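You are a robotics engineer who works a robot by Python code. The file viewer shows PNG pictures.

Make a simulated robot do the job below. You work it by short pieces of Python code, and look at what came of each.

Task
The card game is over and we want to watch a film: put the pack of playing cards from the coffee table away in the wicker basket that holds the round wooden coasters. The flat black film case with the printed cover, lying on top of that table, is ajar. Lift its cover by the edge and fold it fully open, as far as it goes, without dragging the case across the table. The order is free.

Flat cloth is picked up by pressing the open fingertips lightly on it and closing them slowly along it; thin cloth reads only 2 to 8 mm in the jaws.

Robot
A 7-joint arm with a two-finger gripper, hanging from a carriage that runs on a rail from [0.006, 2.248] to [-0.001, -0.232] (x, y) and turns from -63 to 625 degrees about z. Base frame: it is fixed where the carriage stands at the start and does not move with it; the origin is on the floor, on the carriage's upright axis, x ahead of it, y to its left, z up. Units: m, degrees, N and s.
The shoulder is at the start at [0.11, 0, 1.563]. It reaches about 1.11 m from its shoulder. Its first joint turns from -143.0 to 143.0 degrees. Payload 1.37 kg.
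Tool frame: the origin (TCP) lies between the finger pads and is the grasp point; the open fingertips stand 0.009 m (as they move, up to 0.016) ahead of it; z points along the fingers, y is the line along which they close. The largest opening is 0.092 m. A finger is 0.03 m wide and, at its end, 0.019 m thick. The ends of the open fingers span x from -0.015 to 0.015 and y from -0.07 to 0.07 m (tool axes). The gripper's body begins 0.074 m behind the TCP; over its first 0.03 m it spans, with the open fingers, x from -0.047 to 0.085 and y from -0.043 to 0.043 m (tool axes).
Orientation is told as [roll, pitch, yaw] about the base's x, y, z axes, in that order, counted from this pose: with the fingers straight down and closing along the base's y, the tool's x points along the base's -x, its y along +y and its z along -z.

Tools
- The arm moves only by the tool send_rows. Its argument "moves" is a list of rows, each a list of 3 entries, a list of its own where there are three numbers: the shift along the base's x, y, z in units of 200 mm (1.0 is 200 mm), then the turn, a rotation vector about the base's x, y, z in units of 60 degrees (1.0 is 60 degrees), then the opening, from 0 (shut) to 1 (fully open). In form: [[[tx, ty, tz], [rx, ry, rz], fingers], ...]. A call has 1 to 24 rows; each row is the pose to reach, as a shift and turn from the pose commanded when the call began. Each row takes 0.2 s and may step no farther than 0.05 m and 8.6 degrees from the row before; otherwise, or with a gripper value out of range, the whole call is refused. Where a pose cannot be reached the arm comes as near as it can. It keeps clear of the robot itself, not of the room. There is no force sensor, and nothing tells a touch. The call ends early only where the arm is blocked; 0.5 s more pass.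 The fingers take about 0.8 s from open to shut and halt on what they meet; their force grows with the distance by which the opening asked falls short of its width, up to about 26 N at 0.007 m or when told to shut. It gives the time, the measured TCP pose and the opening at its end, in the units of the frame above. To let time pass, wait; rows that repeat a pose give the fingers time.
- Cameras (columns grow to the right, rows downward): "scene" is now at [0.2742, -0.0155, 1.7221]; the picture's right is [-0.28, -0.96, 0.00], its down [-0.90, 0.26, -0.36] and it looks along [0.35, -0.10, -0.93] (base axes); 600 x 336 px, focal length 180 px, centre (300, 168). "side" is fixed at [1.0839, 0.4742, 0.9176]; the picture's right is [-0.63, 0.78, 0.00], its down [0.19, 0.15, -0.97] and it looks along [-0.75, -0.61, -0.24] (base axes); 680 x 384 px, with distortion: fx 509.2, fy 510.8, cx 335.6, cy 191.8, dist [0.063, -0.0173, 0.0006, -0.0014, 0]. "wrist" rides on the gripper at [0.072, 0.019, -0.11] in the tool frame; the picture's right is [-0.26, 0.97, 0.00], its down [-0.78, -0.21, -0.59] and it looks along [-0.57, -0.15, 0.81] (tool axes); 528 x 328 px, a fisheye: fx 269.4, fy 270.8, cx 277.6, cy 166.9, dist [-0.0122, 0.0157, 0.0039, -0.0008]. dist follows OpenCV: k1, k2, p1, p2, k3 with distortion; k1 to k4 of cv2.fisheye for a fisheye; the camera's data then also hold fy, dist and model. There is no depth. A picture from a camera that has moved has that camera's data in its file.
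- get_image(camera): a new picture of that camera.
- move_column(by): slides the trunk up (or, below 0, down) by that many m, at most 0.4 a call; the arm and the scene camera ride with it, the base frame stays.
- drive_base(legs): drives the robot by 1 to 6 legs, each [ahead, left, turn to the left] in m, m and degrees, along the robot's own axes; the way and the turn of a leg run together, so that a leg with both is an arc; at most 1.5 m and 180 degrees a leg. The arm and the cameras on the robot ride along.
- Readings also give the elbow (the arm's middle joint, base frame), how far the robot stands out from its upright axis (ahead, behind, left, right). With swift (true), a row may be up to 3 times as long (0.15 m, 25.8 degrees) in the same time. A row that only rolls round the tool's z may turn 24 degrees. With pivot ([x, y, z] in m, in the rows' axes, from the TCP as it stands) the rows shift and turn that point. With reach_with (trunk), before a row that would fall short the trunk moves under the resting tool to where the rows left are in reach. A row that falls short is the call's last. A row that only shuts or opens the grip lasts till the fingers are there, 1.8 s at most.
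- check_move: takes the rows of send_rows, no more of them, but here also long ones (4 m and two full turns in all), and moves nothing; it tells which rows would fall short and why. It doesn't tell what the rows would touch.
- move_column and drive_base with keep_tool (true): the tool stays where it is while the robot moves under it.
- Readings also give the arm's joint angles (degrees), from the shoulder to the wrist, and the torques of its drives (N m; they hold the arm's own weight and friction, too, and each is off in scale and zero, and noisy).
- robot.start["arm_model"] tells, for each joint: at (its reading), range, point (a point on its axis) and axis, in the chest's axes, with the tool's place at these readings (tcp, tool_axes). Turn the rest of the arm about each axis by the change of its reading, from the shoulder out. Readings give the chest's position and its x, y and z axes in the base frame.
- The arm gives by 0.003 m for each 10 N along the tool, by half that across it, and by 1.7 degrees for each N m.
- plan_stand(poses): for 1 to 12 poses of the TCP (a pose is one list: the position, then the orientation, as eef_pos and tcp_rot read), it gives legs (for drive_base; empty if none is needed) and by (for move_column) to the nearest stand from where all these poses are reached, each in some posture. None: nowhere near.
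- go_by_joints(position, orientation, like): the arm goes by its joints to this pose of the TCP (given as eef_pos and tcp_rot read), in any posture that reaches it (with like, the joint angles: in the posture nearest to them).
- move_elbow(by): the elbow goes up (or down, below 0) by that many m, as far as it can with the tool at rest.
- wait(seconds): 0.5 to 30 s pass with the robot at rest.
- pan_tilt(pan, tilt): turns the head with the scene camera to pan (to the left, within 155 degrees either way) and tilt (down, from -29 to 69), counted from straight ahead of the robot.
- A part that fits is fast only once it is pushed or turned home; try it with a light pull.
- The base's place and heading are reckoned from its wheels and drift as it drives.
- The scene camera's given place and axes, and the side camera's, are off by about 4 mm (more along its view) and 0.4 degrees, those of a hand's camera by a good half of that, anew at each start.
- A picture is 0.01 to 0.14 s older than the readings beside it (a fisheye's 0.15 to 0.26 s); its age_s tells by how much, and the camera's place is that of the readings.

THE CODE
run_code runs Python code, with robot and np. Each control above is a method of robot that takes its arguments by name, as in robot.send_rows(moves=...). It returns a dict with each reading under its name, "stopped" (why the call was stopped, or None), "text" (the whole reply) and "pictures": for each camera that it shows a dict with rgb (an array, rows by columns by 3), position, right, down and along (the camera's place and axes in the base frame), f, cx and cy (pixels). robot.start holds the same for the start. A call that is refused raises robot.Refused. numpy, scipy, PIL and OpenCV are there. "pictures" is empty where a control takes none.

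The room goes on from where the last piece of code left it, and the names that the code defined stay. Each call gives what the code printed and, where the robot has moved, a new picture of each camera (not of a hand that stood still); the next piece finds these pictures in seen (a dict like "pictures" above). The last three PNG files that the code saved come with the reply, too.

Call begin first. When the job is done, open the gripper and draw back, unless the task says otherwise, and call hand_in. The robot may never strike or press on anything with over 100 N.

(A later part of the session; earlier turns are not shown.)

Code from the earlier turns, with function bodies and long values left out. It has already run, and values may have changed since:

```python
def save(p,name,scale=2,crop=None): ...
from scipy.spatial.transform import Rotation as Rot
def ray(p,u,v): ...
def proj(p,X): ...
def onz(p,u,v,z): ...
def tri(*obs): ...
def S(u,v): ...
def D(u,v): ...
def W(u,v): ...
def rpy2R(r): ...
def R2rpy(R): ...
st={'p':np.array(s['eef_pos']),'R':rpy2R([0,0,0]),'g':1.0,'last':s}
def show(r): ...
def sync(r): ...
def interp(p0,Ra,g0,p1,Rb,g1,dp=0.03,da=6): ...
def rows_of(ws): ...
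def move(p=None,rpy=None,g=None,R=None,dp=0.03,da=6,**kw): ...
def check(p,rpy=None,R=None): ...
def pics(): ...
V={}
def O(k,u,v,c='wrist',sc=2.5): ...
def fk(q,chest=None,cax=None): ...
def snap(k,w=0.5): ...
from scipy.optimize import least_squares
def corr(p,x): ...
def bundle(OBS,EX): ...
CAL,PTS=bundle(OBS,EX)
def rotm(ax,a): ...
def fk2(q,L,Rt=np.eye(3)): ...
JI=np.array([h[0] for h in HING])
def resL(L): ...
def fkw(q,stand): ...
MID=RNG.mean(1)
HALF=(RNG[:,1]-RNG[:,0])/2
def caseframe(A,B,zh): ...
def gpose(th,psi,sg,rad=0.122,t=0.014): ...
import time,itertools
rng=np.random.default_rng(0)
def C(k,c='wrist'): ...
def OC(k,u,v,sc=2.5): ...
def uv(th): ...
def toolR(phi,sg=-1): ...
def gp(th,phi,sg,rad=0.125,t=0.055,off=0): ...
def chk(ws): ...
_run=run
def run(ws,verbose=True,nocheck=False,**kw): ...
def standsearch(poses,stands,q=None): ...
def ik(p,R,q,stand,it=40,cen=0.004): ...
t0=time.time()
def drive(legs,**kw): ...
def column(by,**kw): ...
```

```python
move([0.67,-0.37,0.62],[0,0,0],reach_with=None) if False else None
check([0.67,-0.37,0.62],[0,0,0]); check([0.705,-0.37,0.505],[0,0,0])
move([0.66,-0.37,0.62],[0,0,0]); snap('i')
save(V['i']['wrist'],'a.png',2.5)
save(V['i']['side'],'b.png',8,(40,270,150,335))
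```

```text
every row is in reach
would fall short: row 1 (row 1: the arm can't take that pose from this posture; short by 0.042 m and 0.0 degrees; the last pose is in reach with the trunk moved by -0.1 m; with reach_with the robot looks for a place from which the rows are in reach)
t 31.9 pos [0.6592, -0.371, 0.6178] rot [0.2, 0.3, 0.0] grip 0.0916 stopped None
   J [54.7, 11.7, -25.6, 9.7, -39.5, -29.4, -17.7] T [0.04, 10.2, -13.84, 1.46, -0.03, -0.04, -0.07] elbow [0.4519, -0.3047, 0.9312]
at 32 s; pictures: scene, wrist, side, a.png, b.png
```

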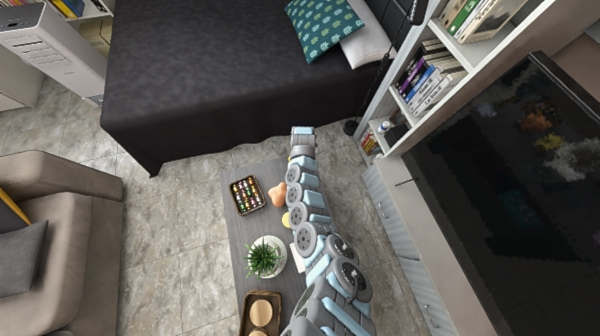

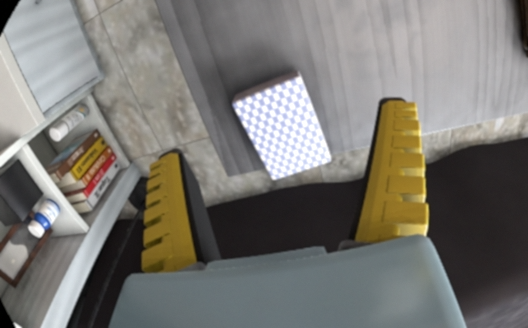

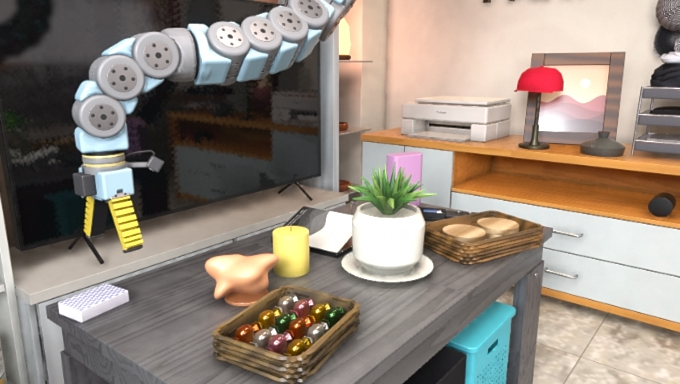

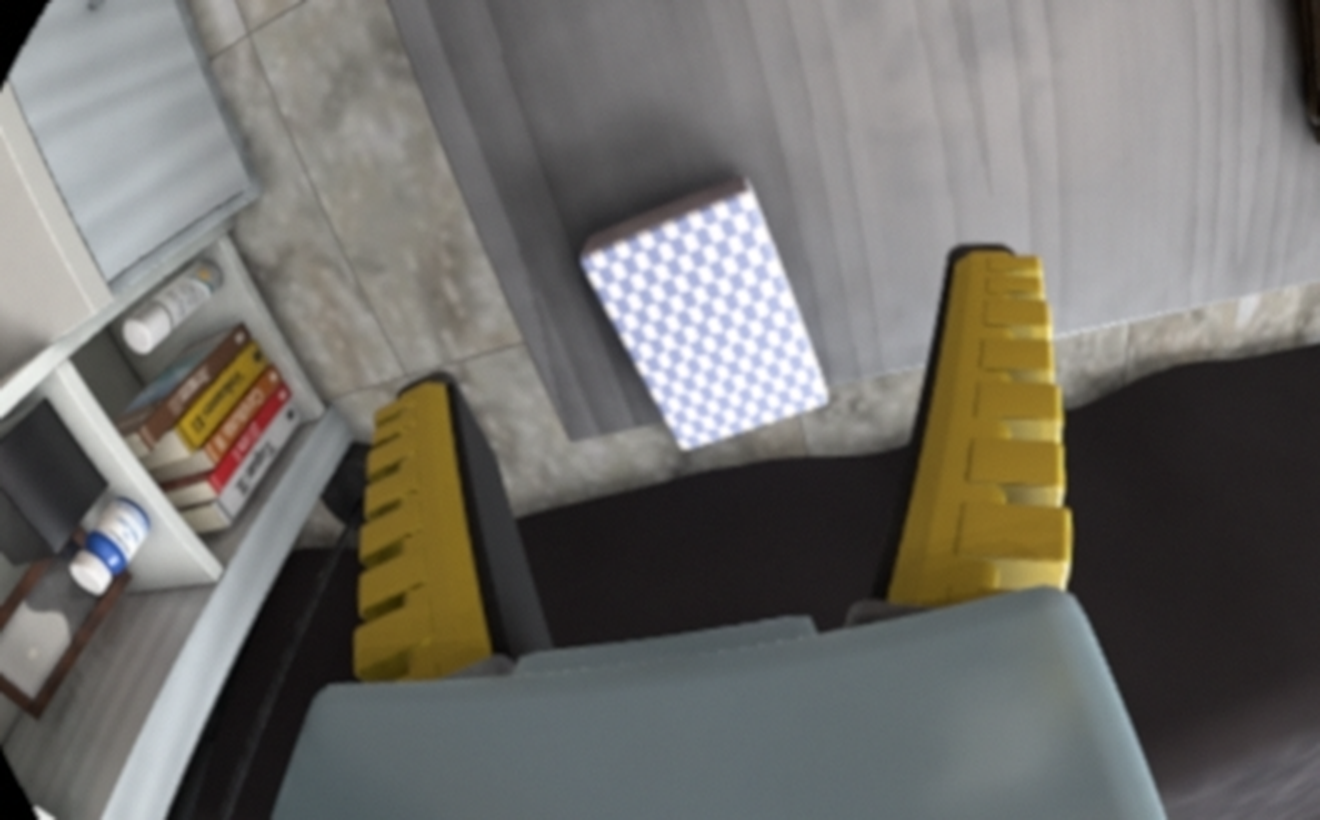

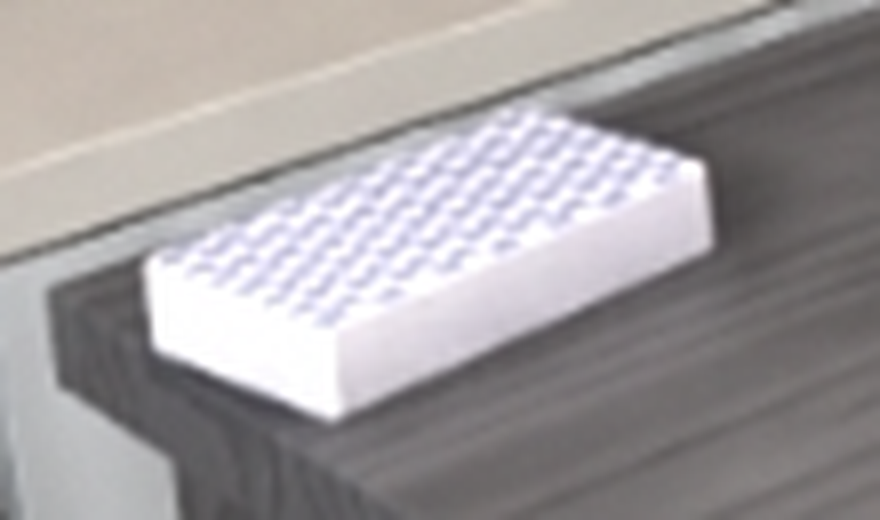

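```python
cs=[((655,293),(581,260),(523,100)),((757,252),(751,188),(705,160)),((806,378),(831,402),(335,332)),((713,412),(685,451),(140,256))]
sdc=C('s','side');K=[]
for a,b,c in cs:
    o=(sdc,40+c[0]/8-.5,270+c[1]/8-.5)
    X,e=tri(OC('h',*a),OC('i',*b),o);K.append(X)
    print(X,e,tri(OC('h',*a),OC('i',*b))[0],onz(*OC('i',*b),0.515),onz(*o,0.515))
K=np.array(K);print(K.mean(0),[np.linalg.norm(K[i]-K[i-1]) for i in range(4)])
d=(K[2]+K[3]-K[0]-K[1]);print(np.degrees(np.arctan2(d[1],d[0])))
print('tc',tri(OC('h',636,408),OC('i',571,442),(sdc,40+46/8-.5,270+292/8-.5)),PTS['tc'])
```

```text
[ 0.6594 -0.4135  0.5166] [0.0013 0.0023 0.0035] [ 0.6592 -0.4132  0.513 ] [ 0.6581 -0.4122  0.515 ] [ 0.6586 -0.4224  0.515 ]
[ 0.6502 -0.3519  0.5166] [0.0013 0.002  0.0033] [ 0.6469 -0.3509  0.5216] [ 0.649  -0.3507  0.515 ] [ 0.6501 -0.359   0.515 ]
[ 0.7392 -0.3403  0.5151] [0.0005 0.001  0.001 ] [ 0.729  -0.3405  0.5288] [ 0.7387 -0.3395  0.515 ] [ 0.7394 -0.342   0.515 ]
[ 0.7484 -0.4024  0.5159] [0.0007 0.0024 0.0025] [ 0.7716 -0.4084  0.4829] [ 0.7471 -0.4006  0.515 ] [ 0.748  -0.4091  0.515 ]
[ 0.6993 -0.377   0.5161] [np.float64(0.08976272287781535), np.float64(0.06227295381074324), np.float64(0.08975252807366867), np.float64(0.06277958045219463)]
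7.229577854986099
tc (array([ 0.7484, -0.4562,  0.4913]), array([0.0006, 0.0018, 0.0017])) [ 0.748  -0.4545  0.4943]
at 32 s; pictures: none, as the robot has not moved
```

```python
r=robot.pan_tilt(pan=90,tilt=69); st['last']=r
snap('j')
save(V['j']['scene'],'a.png',2.5)
save(V['j']['side'],'b.png',9,(415,200,555,275))
save(V['b2']['wrist'],'c.png',7,(370,0,510,125))
```

```text
at 35 s; pictures: scene, wrist, side, a.png, b.png, c.png
```

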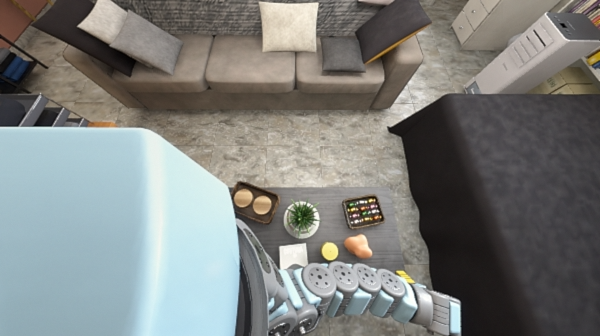

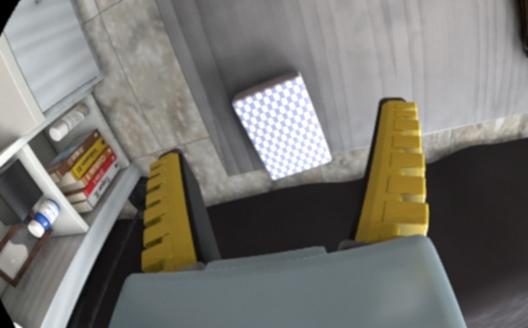

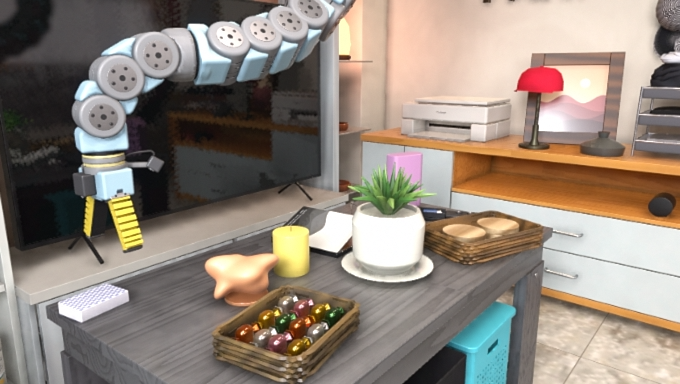

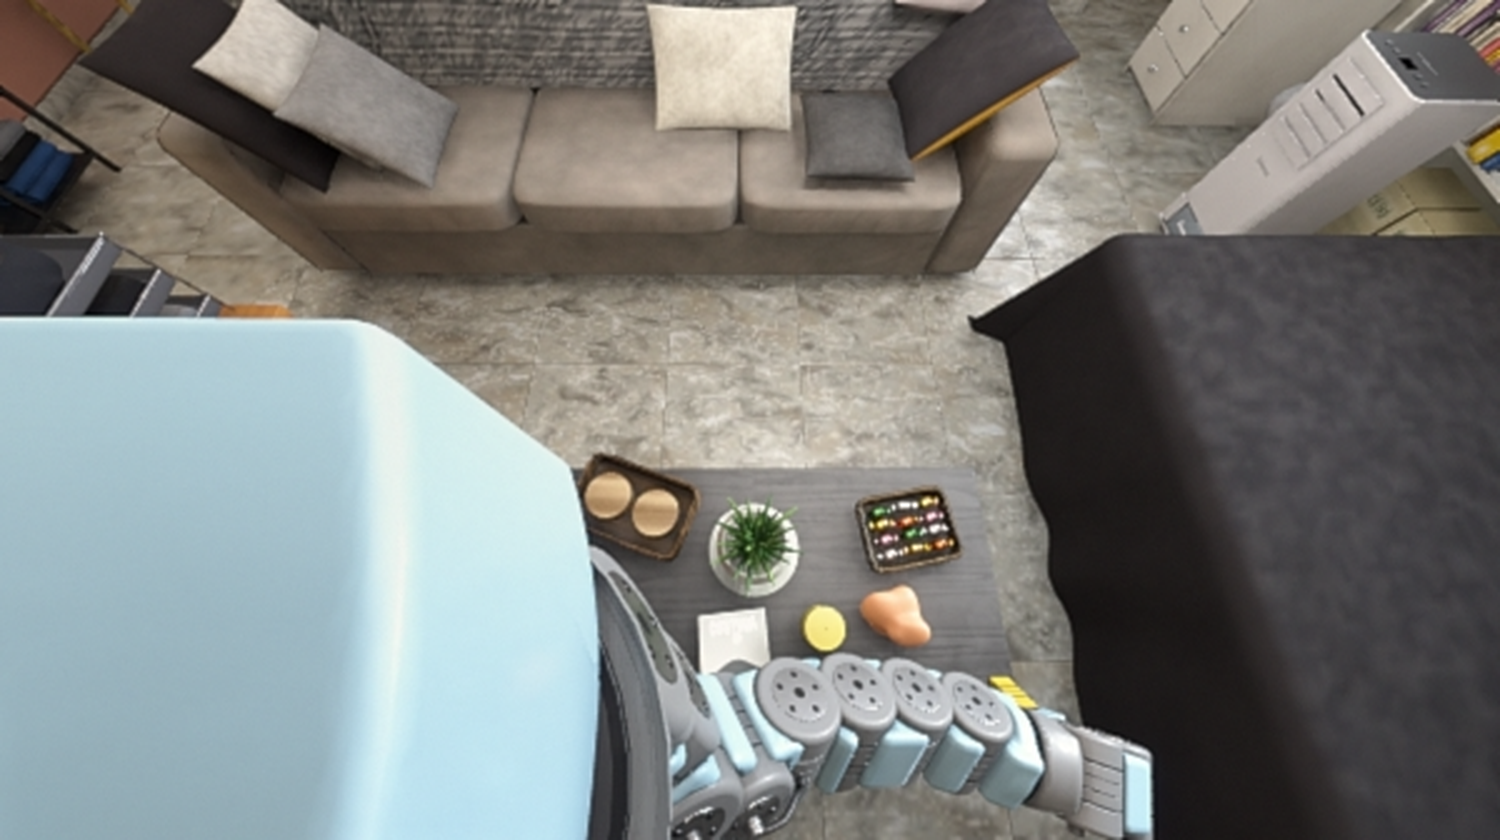

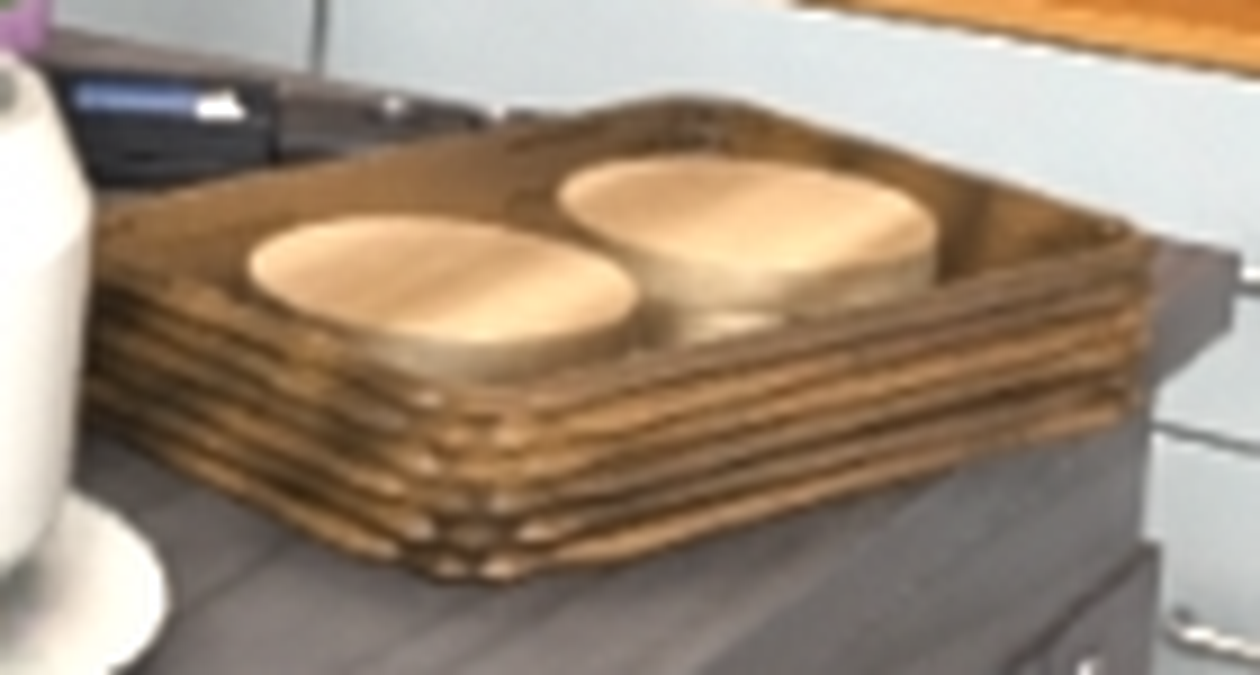

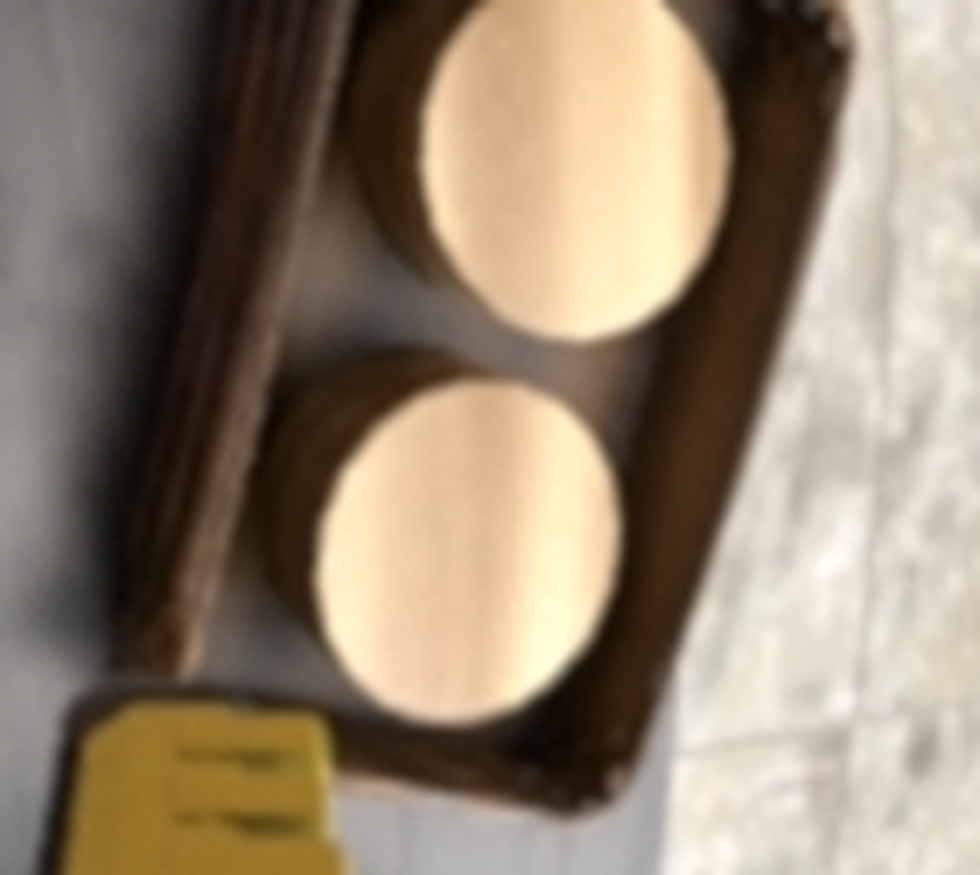

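```python
def SB(u,v): return (sdc,415+u/9-.5,200+v/9-.5)
def WB(u,v): return (C('b2'),370+u/7-.5,v/7-.5)
def JB(u,v): return (C('j','scene'),u/2.5-.5,v/2.5-.5)
print('c1',tri(SB(443,279),WB(468,552),JB(656,512)))
print('c2',tri(SB(747,213),WB(576,155),JB(608,495)))
print('rim near',tri(SB(480,400),WB(600,800),JB(699,491)))
print('rim right',tri(SB(1135,228),WB(845,30),JB(598,456)))
print('rim far',tri(SB(690,97),OC('e',1270,600),OC('f',1243,546)))
print('rim -y+x',tri(OC('a',958,45),JB(670,559)))
print('diam',np.linalg.norm(onz(*WB(315,570),0.541)-onz(*WB(622,535),0.541)))
save(V['j']['scene'],'a.png',14,(225,175,290,230))
```

```text
c1 (array([0.0302, 0.0017, 0.5394]), array([0.001 , 0.0033, 0.0036]))
c2 (array([-0.0739,  0.0393,  0.5395]), array([0.0007, 0.0032, 0.0038]))
rim near (array([0.116 , 0.049 , 0.5402]), array([0.0032, 0.0037, 0.0036]))
rim right (array([-0.1043,  0.1271,  0.5453]), array([0.0012, 0.0029, 0.0017]))
rim far (array([-0.1542, -0.011 ,  0.5427]), array([0.0015, 0.0024, 0.003 ]))
rim -y+x (array([ 0.0651, -0.0935,  0.5203]), array([0.0054, 0.0054]))
diam 0.09761728839873599
at 35 s; pictures: a.png
```

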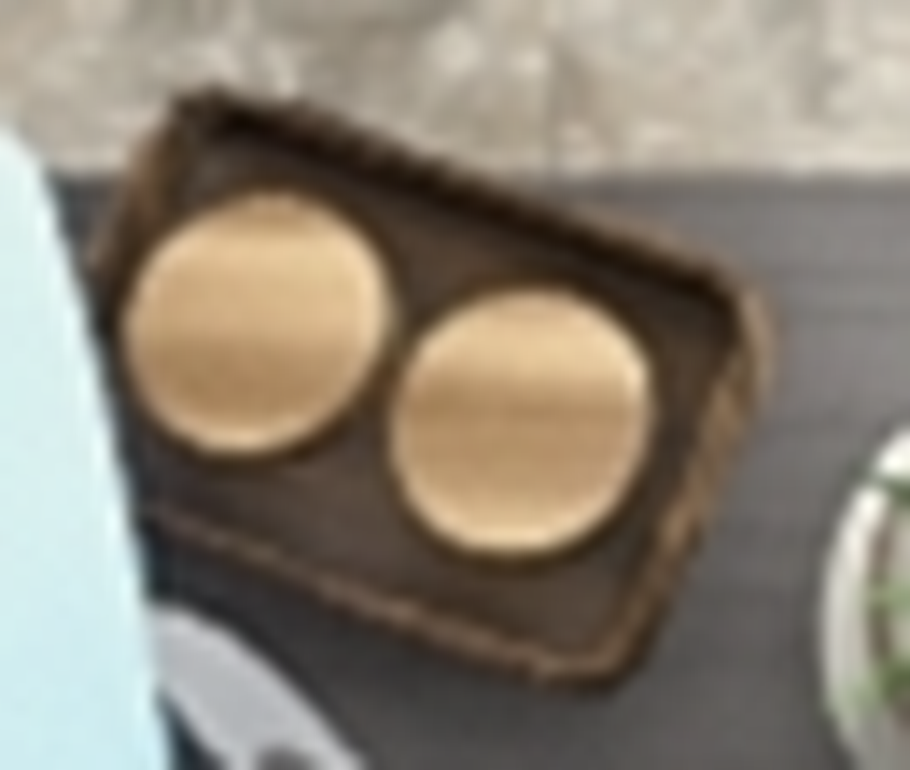

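```python
r=robot.pan_tilt(pan=0,tilt=69)
move([0.68,-0.375,0.68],[0,0,7.2])
column(-0.09)
move([0.699,-0.376,0.55],[0,0,7.2],dp=0.02); snap('k')
check([0.699,-0.376,0.508],[0,0,7.2])
save(V['k']['wrist'],'a.png',2.5)
save(V['k']['side'],'b.png',6,(30,220,180,335))
```

```text
t 38.3 pos [0.6809, -0.3759, 0.6762] rot [0.1, 0.1, 7.0] grip 0.0916 stopped None
   J [57.4, 13.1, -28.9, 9.8, -41.0, -31.7, -23.6] T [-1.03, 11.72, -14.17, 2.81, 0.09, 0.07, 0.01] elbow [0.4662, -0.3136, 0.9686]
t 39.8 pos [0.6812, -0.3764, 0.5869] rot [0.1, 0.1, 7.0] grip 0.0916 stopped None
   J [57.8, 13.3, -29.0, 9.6, -40.7, -31.6, -23.2] T [-0.92, 10.47, -13.71, 1.82, 0.26, -0.05, -0.01] elbow [0.4666, -0.3142, 0.881]
   chest [0.0004, -0.2206, 1.1676]
t 41.1 pos [0.6982, -0.3753, 0.5507] rot [0.2, -0.1, 7.4] grip 0.0916 stopped None
   J [52.5, 16.9, -23.7, 5.4, -27.8, -27.8, -16.7] T [-1.17, 11.44, -11.11, 2.87, 0.2, -0.11, 0.03] elbow [0.4818, -0.343, 0.8778]
every row is in reach
at 42 s; pictures: scene, wrist, side, a.png, b.png
```

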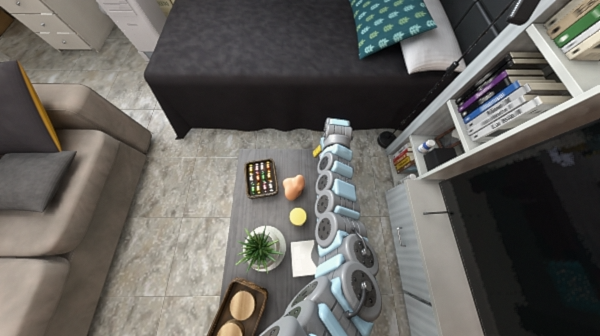

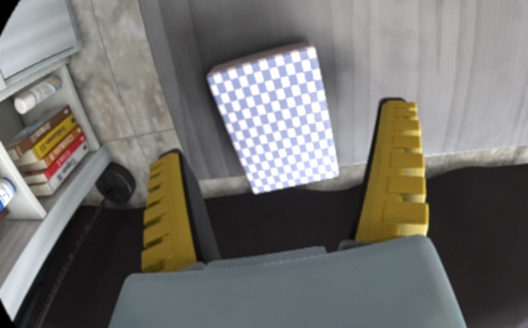

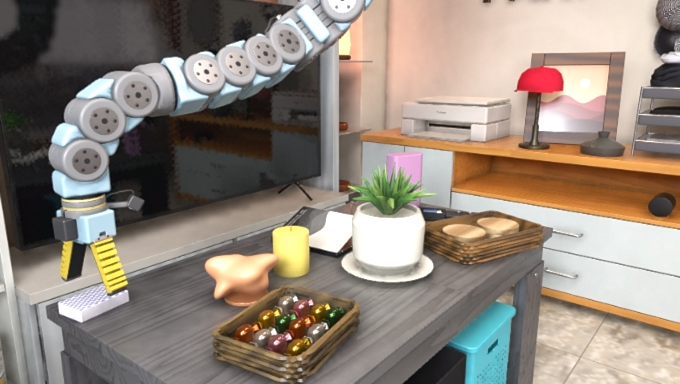

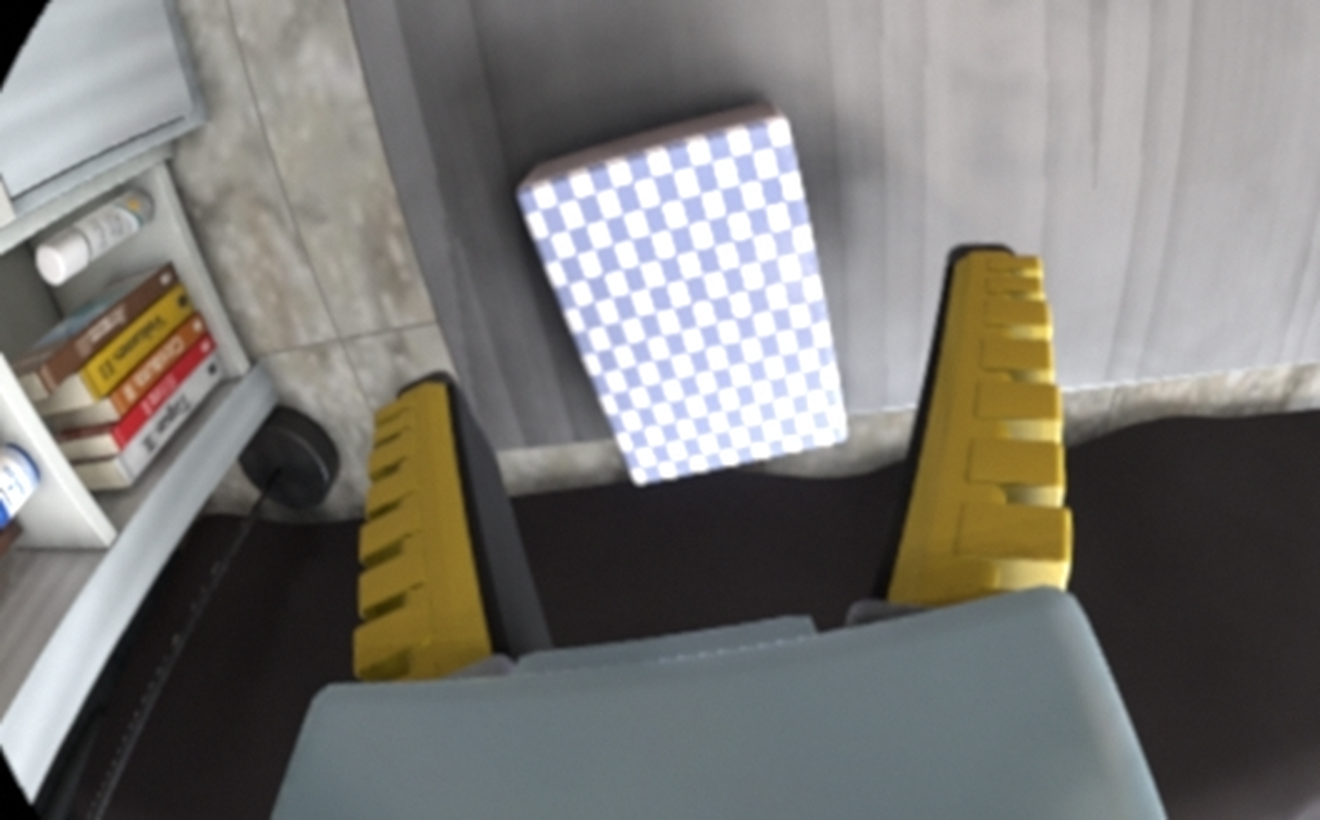

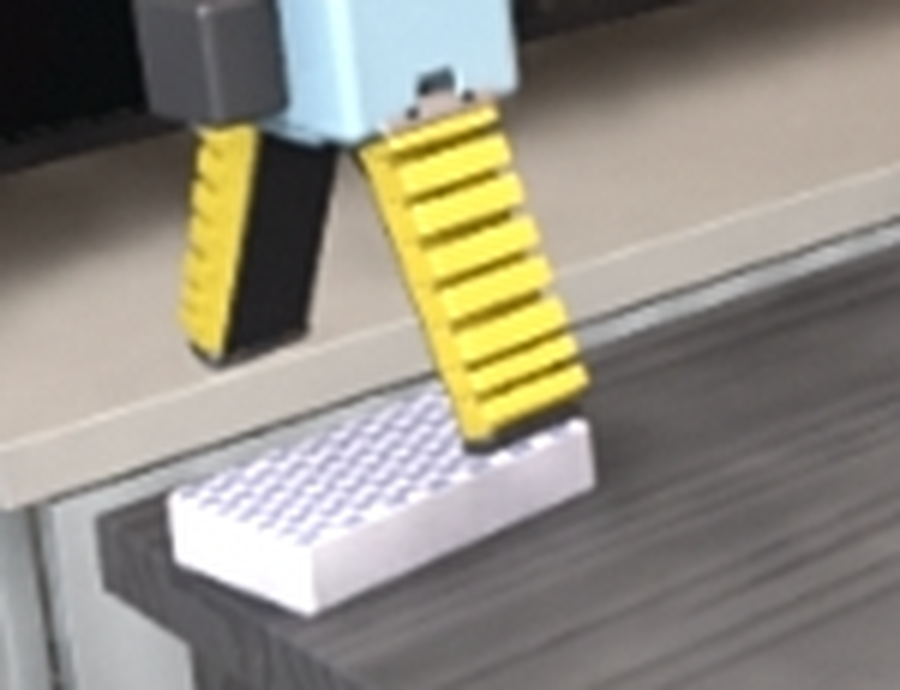

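```python
ck=[(517,193),(789,115),(848,440),(638,486)]
K2=[]
for (a,b,c),k in zip(cs,ck):
    X,e=tri(OC('h',*a),OC('i',*b),OC('k',*k)); print(X,e,onz(*OC('k',*k),0.515)); K2.append(onz(*OC('k',*k),0.515))
K2=np.array(K2);cc=K2.mean(0);d=(K2[2]+K2[3]-K2[0]-K2[1]);yw=np.degrees(np.arctan2(d[1],d[0]));print(cc,yw)
assert np.linalg.norm(cc[:2]-[0.699,-0.376])<0.005
move([cc[0],cc[1],0.512],[0,0,yw],dp=0.012)
snap('l')
run([(st['p'],st['R'],g) for g in (0.9,0.82,0.75,0.69,0.63,0.57,0.55,0.55)])
snap('m')
save(V['l']['side'],'a.png',6,(30,220,180,335));save(V['m']['side'],'b.png',6,(30,220,180,335))
```

```text
[ 0.6597 -0.4135  0.512 ] [0.0004 0.0006 0.0001] [ 0.659  -0.4126  0.515 ]
[ 0.6507 -0.3509  0.5117] [0.0005 0.0008 0.0005] [ 0.6506 -0.3512  0.515 ]
[ 0.7398 -0.3403  0.514 ] [0.0004 0.0009 0.0006] [ 0.7395 -0.3409  0.515 ]
[ 0.7537 -0.4032  0.5076] [0.001  0.0011 0.0007] [ 0.7481 -0.4014  0.515 ]
[ 0.6993 -0.3765  0.515 ] 6.909262211073729
t 42.9 pos [0.7005, -0.3766, 0.5118] rot [0.1, -0.1, 7.1] grip 0.0916 stopped None
   J [44.5, 18.8, -18.1, 2.6, -19.8, -24.4, -14.5] T [0.24, 12.9, -8.09, 2.06, 0.08, -0.02, 0.01] elbow [0.4951, -0.3487, 0.8701]
t 45.7 pos [0.7008, -0.3779, 0.5146] rot [0.0, -0.1, 7.0] grip 0.0617 stopped None
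   J [45.1, 18.7, -18.5, 2.8, -20.4, -24.6, -14.4] T [-1.48, 6.74, -6.86, -2.71, 0.44, 0.89, 0.03] elbow [0.499, -0.3472, 0.8685]
at 46 s; pictures: scene, wrist, side, a.png, b.png
```

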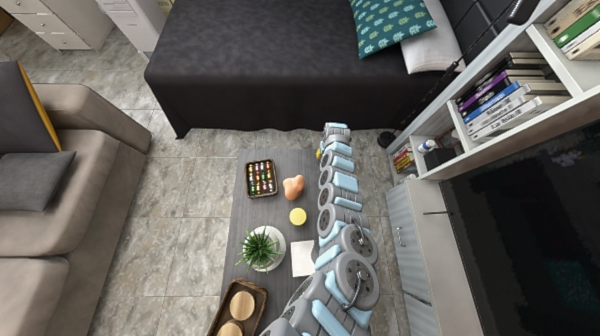

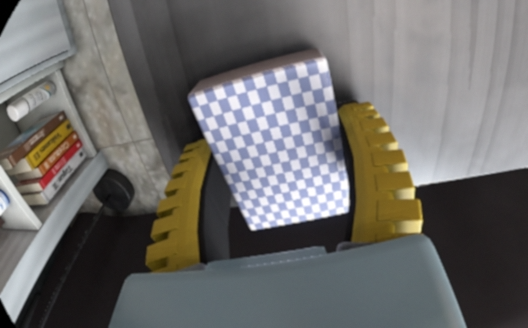

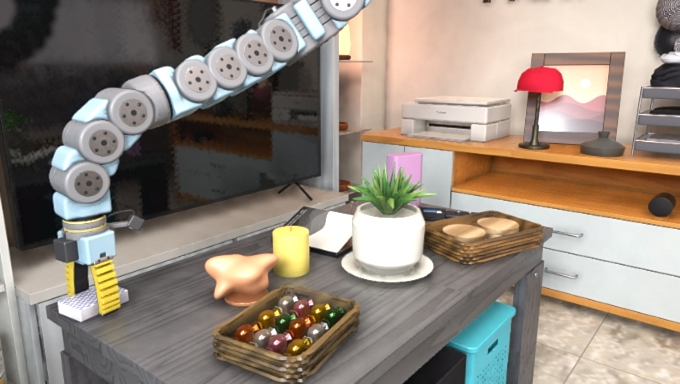

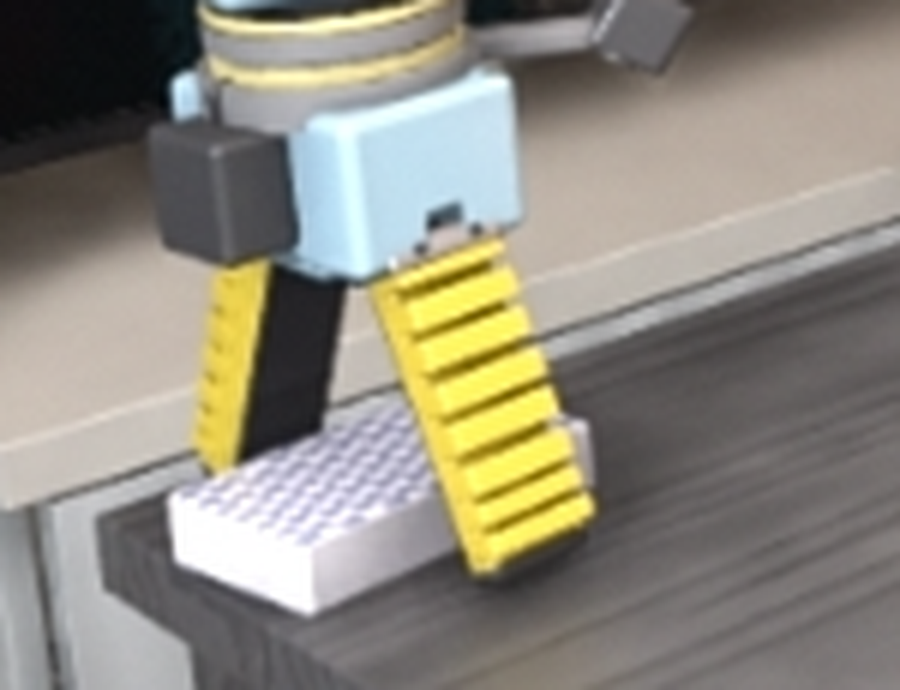

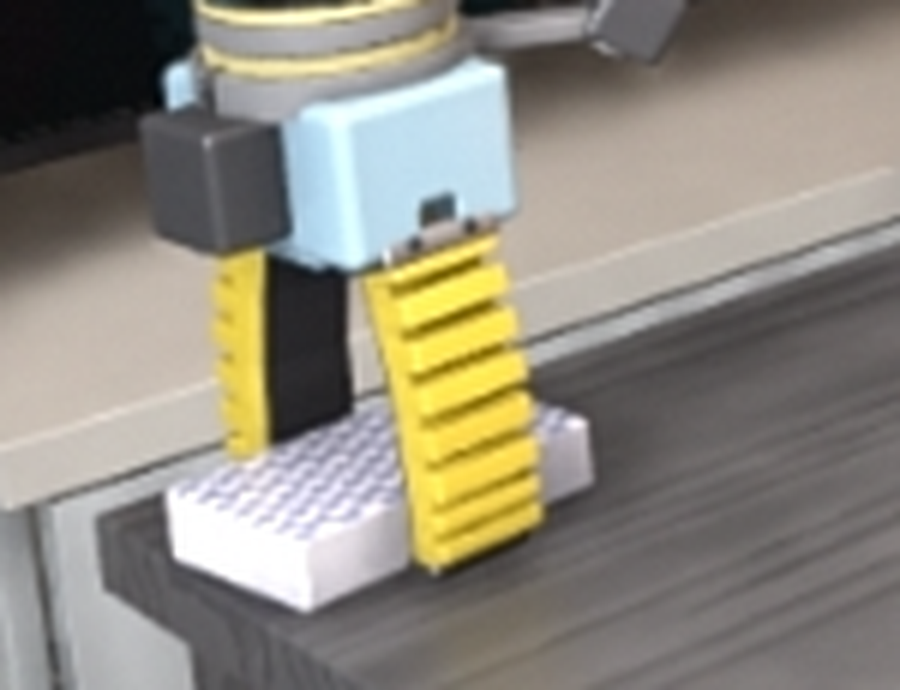

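```python
move(st['p']+[0,0,0.04],dp=0.01); snap('n')
save(V['n']['side'],'a.png',6,(30,220,180,335)); save(V['n']['wrist'],'b.png',2.5)
```

```text
t 47.6 pos [0.6986, -0.3747, 0.5508] rot [0.0, -0.1, 7.0] grip 0.0617 stopped None
   J [53.1, 17.2, -24.0, 4.9, -27.8, -27.5, -15.3] T [-0.66, 13.1, -11.36, 3.88, 0.18, 0.07, 0.06] elbow [0.4845, -0.3459, 0.8798]
at 48 s; pictures: scene, wrist, side, a.png, b.png
```

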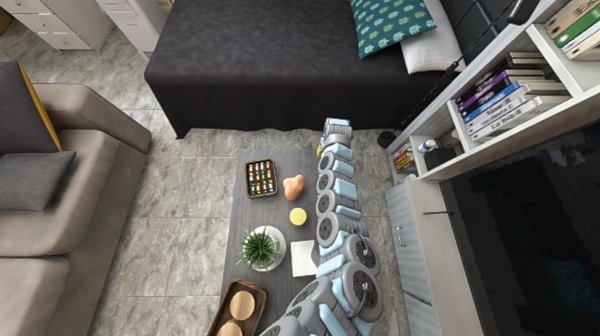

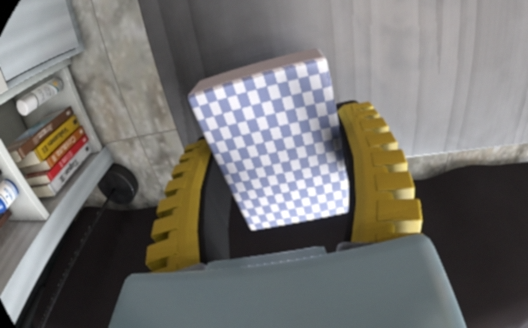

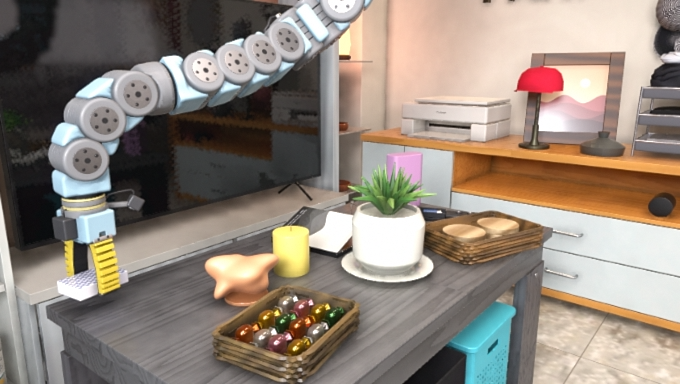

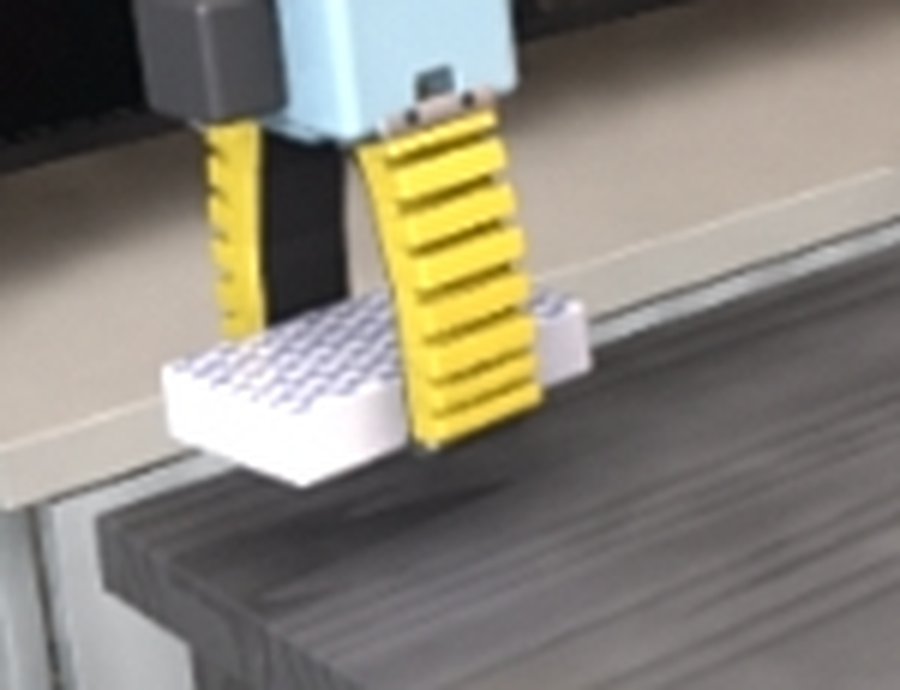

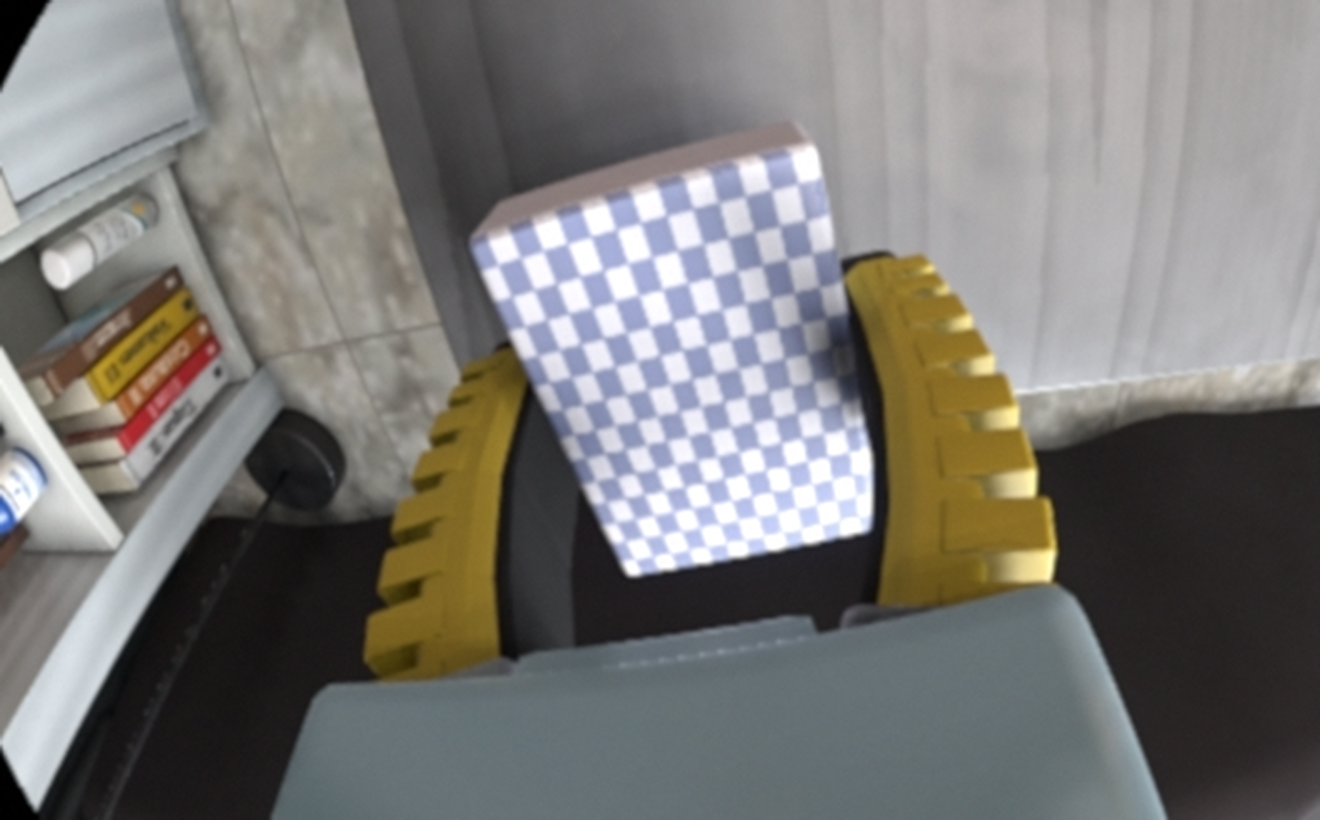

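```python
column(0.33)
BC=np.array([-0.022,0.0205]);BY=-19.9
for o in standsearch([([0.4,0.0,0.85],rpy2R([0,0,0])),([0.1,0.1,0.8],rpy2R([0,0,BY])),([BC[0],BC[1],0.66],rpy2R([0,0,BY])),([BC[0],BC[1],0.555],rpy2R([0,0,BY]))],[(cy,hd,cz) for cy in (-0.22,0,0.3,0.45) for hd in (-40,0,40) for cz in (1.57,1.5,1.45,1.4)])[:24]: print(o)
```

```text
t 52.6 pos [0.698, -0.3765, 0.8809] rot [0.0, -0.1, 7.0] grip 0.0617 stopped None
   J [53.8, 17.3, -24.4, 4.7, -27.9, -27.4, -15.0] T [-0.49, 12.32, -10.91, 3.02, 0.22, 0.11, -0.01] elbow [0.4861, -0.3451, 1.2102]
   chest [-0.0001, -0.2199, 1.4956]
(0.82, (0, 40, 1.57), array([ 28.,  -4.,   2.,   2., -27.,   2.,  59.]))
(0.86, (-0.22, 40, 1.5), array([ 16.,  -9., -14.,  12., -55., -10.,  81.]))
(0.88, (0.3, 0, 1.5), array([ 74.,   5.,  12.,   3.,  42., -12., -97.]))
(0.9, (0.45, -40, 1.45), array([ 43.,   5.,   9.,   9.,  22., -18., -82.]))
(0.92, (-0.22, 0, 1.45), array([-49.,  -6., -20.,  13., -56., -16., 100.]))
(0.92, (-0.22, 40, 1.45), array([-14.,  -9., -17.,  18., -42., -16.,  88.]))
(0.92, (0.3, 40, 1.45), array([ 83.,   4.,  20.,   2.,  63., -15., -88.]))
(0.95, (0.45, 0, 1.4), array([ 70.,   9.,  16.,   4.,  35., -18., -89.]))
(0.96, (-0.22, 0, 1.4), array([-69.,  -6., -21.,  19., -47., -20., 100.]))
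(0.96, (0.3, -40, 1.5), array([ 38.,  -1.,  10.,  11.,  29., -15., -78.]))
(0.97, (0.45, -40, 1.4), array([ 64.,   3.,   2.,  16.,   3., -24., -85.]))
(0.99, (0.3, 40, 1.4), array([ 87.,  -2.,  24.,  12.,  60., -19., -64.]))
(1.53, (0.45, -40, 1.5), array([ 66.,  11.,   0.,   0.,   0., -10., -87.]))
(1.6, (0.45, -40, 1.57), array([ 67.,   9.,  -0.,   0.,  -0.,  -8., -86.]))
(1.78, (0.45, 0, 1.45), array([107.,  13.,   0.,   0.,   0., -13., -87.]))
(1.83, (0.45, 0, 1.5), array([107.,  12.,   0.,   0.,   0., -11., -87.]))
(1.88, (0.3, 0, 1.57), array([115.,   8.,  -0.,   0.,  -0.,  -7., -95.]))
(1.9, (0.45, 0, 1.57), array([107.,  11.,  -0.,  -0.,  -0.,  -9., -87.]))
(1.99, (0.3, 0, 1.45), array([ 62.,  -2.,  18.,  12.,  47., -17., -72.]))
(2.0, (0, 40, 1.5), array([ -3., -13.,  -3.,  16., -10.,  -9.,  68.]))
(2.01, (-0.22, 40, 1.57), array([  85.,   -5.,   -3.,    0., -162.,   -5.,  136.]))
(2.01, (0.3, 40, 1.5), array([140.,  10.,   3.,   0.,   8., -10., -89.]))
(2.01, (0.45, 40, 1.4), array([139.,  15.,   1.,   0.,   2., -15., -83.]))
(2.03, (-0.22, -40, 1.5), array([-126.,    9.,   -7.,    1.,  -25.,  -11.,  134.]))
at 53 s; pictures: scene, wrist, side
```

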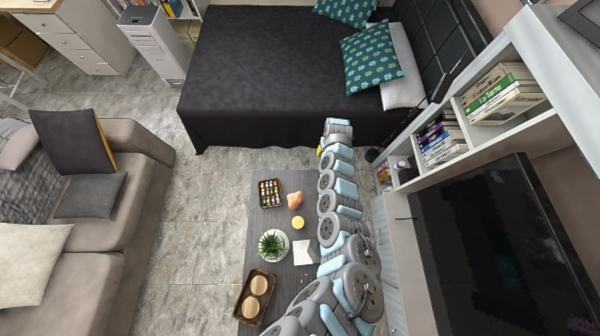

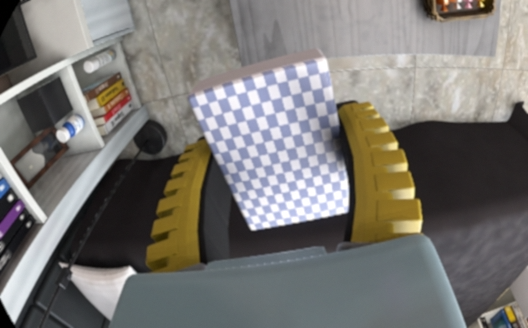

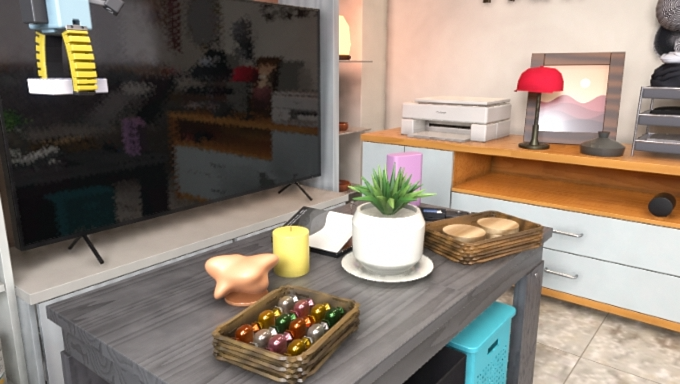

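```python
move([0.5,0.05,0.86],[0,0,0],dp=0.035)
move([0.15,0.22,0.82],[0,0,-10],dp=0.035)
column(-0.03)
check([BC[0],BC[1],0.68],[0,0,BY]); check([BC[0],BC[1],0.55],[0,0,BY])
```

```text
t 55.8 pos [0.5019, 0.0503, 0.8591] rot [0.2, 0.0, 0.3] grip 0.0617 stopped None
   J [-3.0, 3.5, -29.5, 20.1, -57.7, -31.8, 10.5] T [-0.37, 10.1, -13.76, 1.36, 0.34, 0.11, 0.04] elbow [0.2813, 0.0071, 1.1471]
t 58.7 pos [0.1487, 0.2183, 0.8224] rot [0.0, 0.0, -9.9] grip 0.0617 stopped None
   J [-50.0, 0.9, -30.3, 20.3, -60.6, -29.5, 67.3] T [-0.46, 8.51, -13.9, 1.05, 0.31, 0.18, -0.02] elbow [0.0278, 0.0342, 1.1314]
t 59.6 pos [0.1513, 0.2173, 0.7916] rot [0.0, 0.0, -9.9] grip 0.0617 stopped None
   J [-50.3, 1.0, -29.8, 20.2, -59.5, -29.5, 67.7] T [-0.05, 8.44, -13.08, 1.15, 0.34, -0.01, -0.03] elbow [0.0307, 0.0323, 1.1]
   chest [-0.0011, -0.2197, 1.4696]
every row is in reach
every row is in reach
at 60 s; pictures: scene, wrist, side
```

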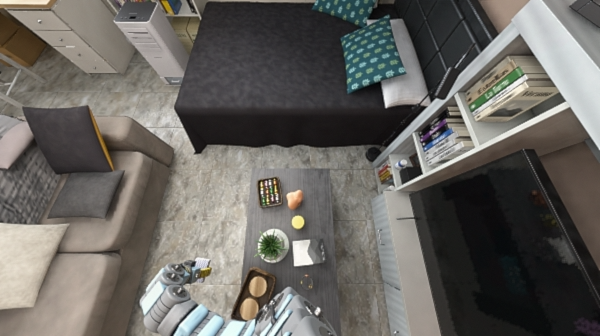

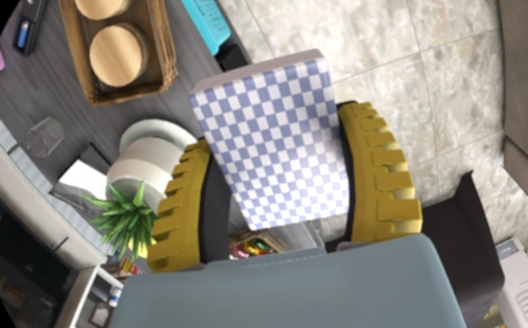

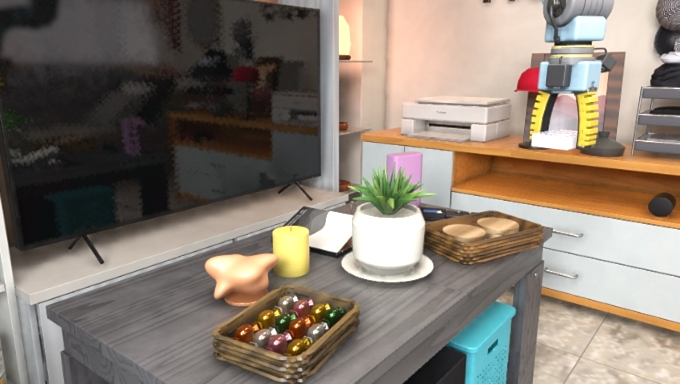

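```python
snap('o')
move([0.0,0.15,0.70],[0,0,BY]); snap('p')
move([BC[0],BC[1],0.66],[0,0,BY]); snap('q')
save(V['p']['wrist'],'a.png',2.5); save(V['q']['wrist'],'b.png',2.5)
```

```text
t 62.2 pos [-0.0001, 0.1499, 0.7013] rot [0.1, 0.0, -20.2] grip 0.0617 stopped None
   J [-55.9, -3.1, -29.2, 16.9, -63.6, -23.3, 95.9] T [-0.95, 6.56, -14.84, 1.38, 0.0, 0.08, -0.02] elbow [-0.0492, -0.0421, 1.0645]
t 64.2 pos [-0.0205, 0.0226, 0.6599] rot [0.1, 0.0, -20.2] grip 0.0617 stopped None
   J [-60.2, -9.1, -28.3, 20.6, -60.1, -19.6, 87.4] T [-0.37, 2.54, -11.63, -0.32, 0.34, 0.15, -0.01] elbow [-0.0889, -0.1431, 1.0571]
at 65 s; pictures: scene, wrist, side, a.png, b.png
```

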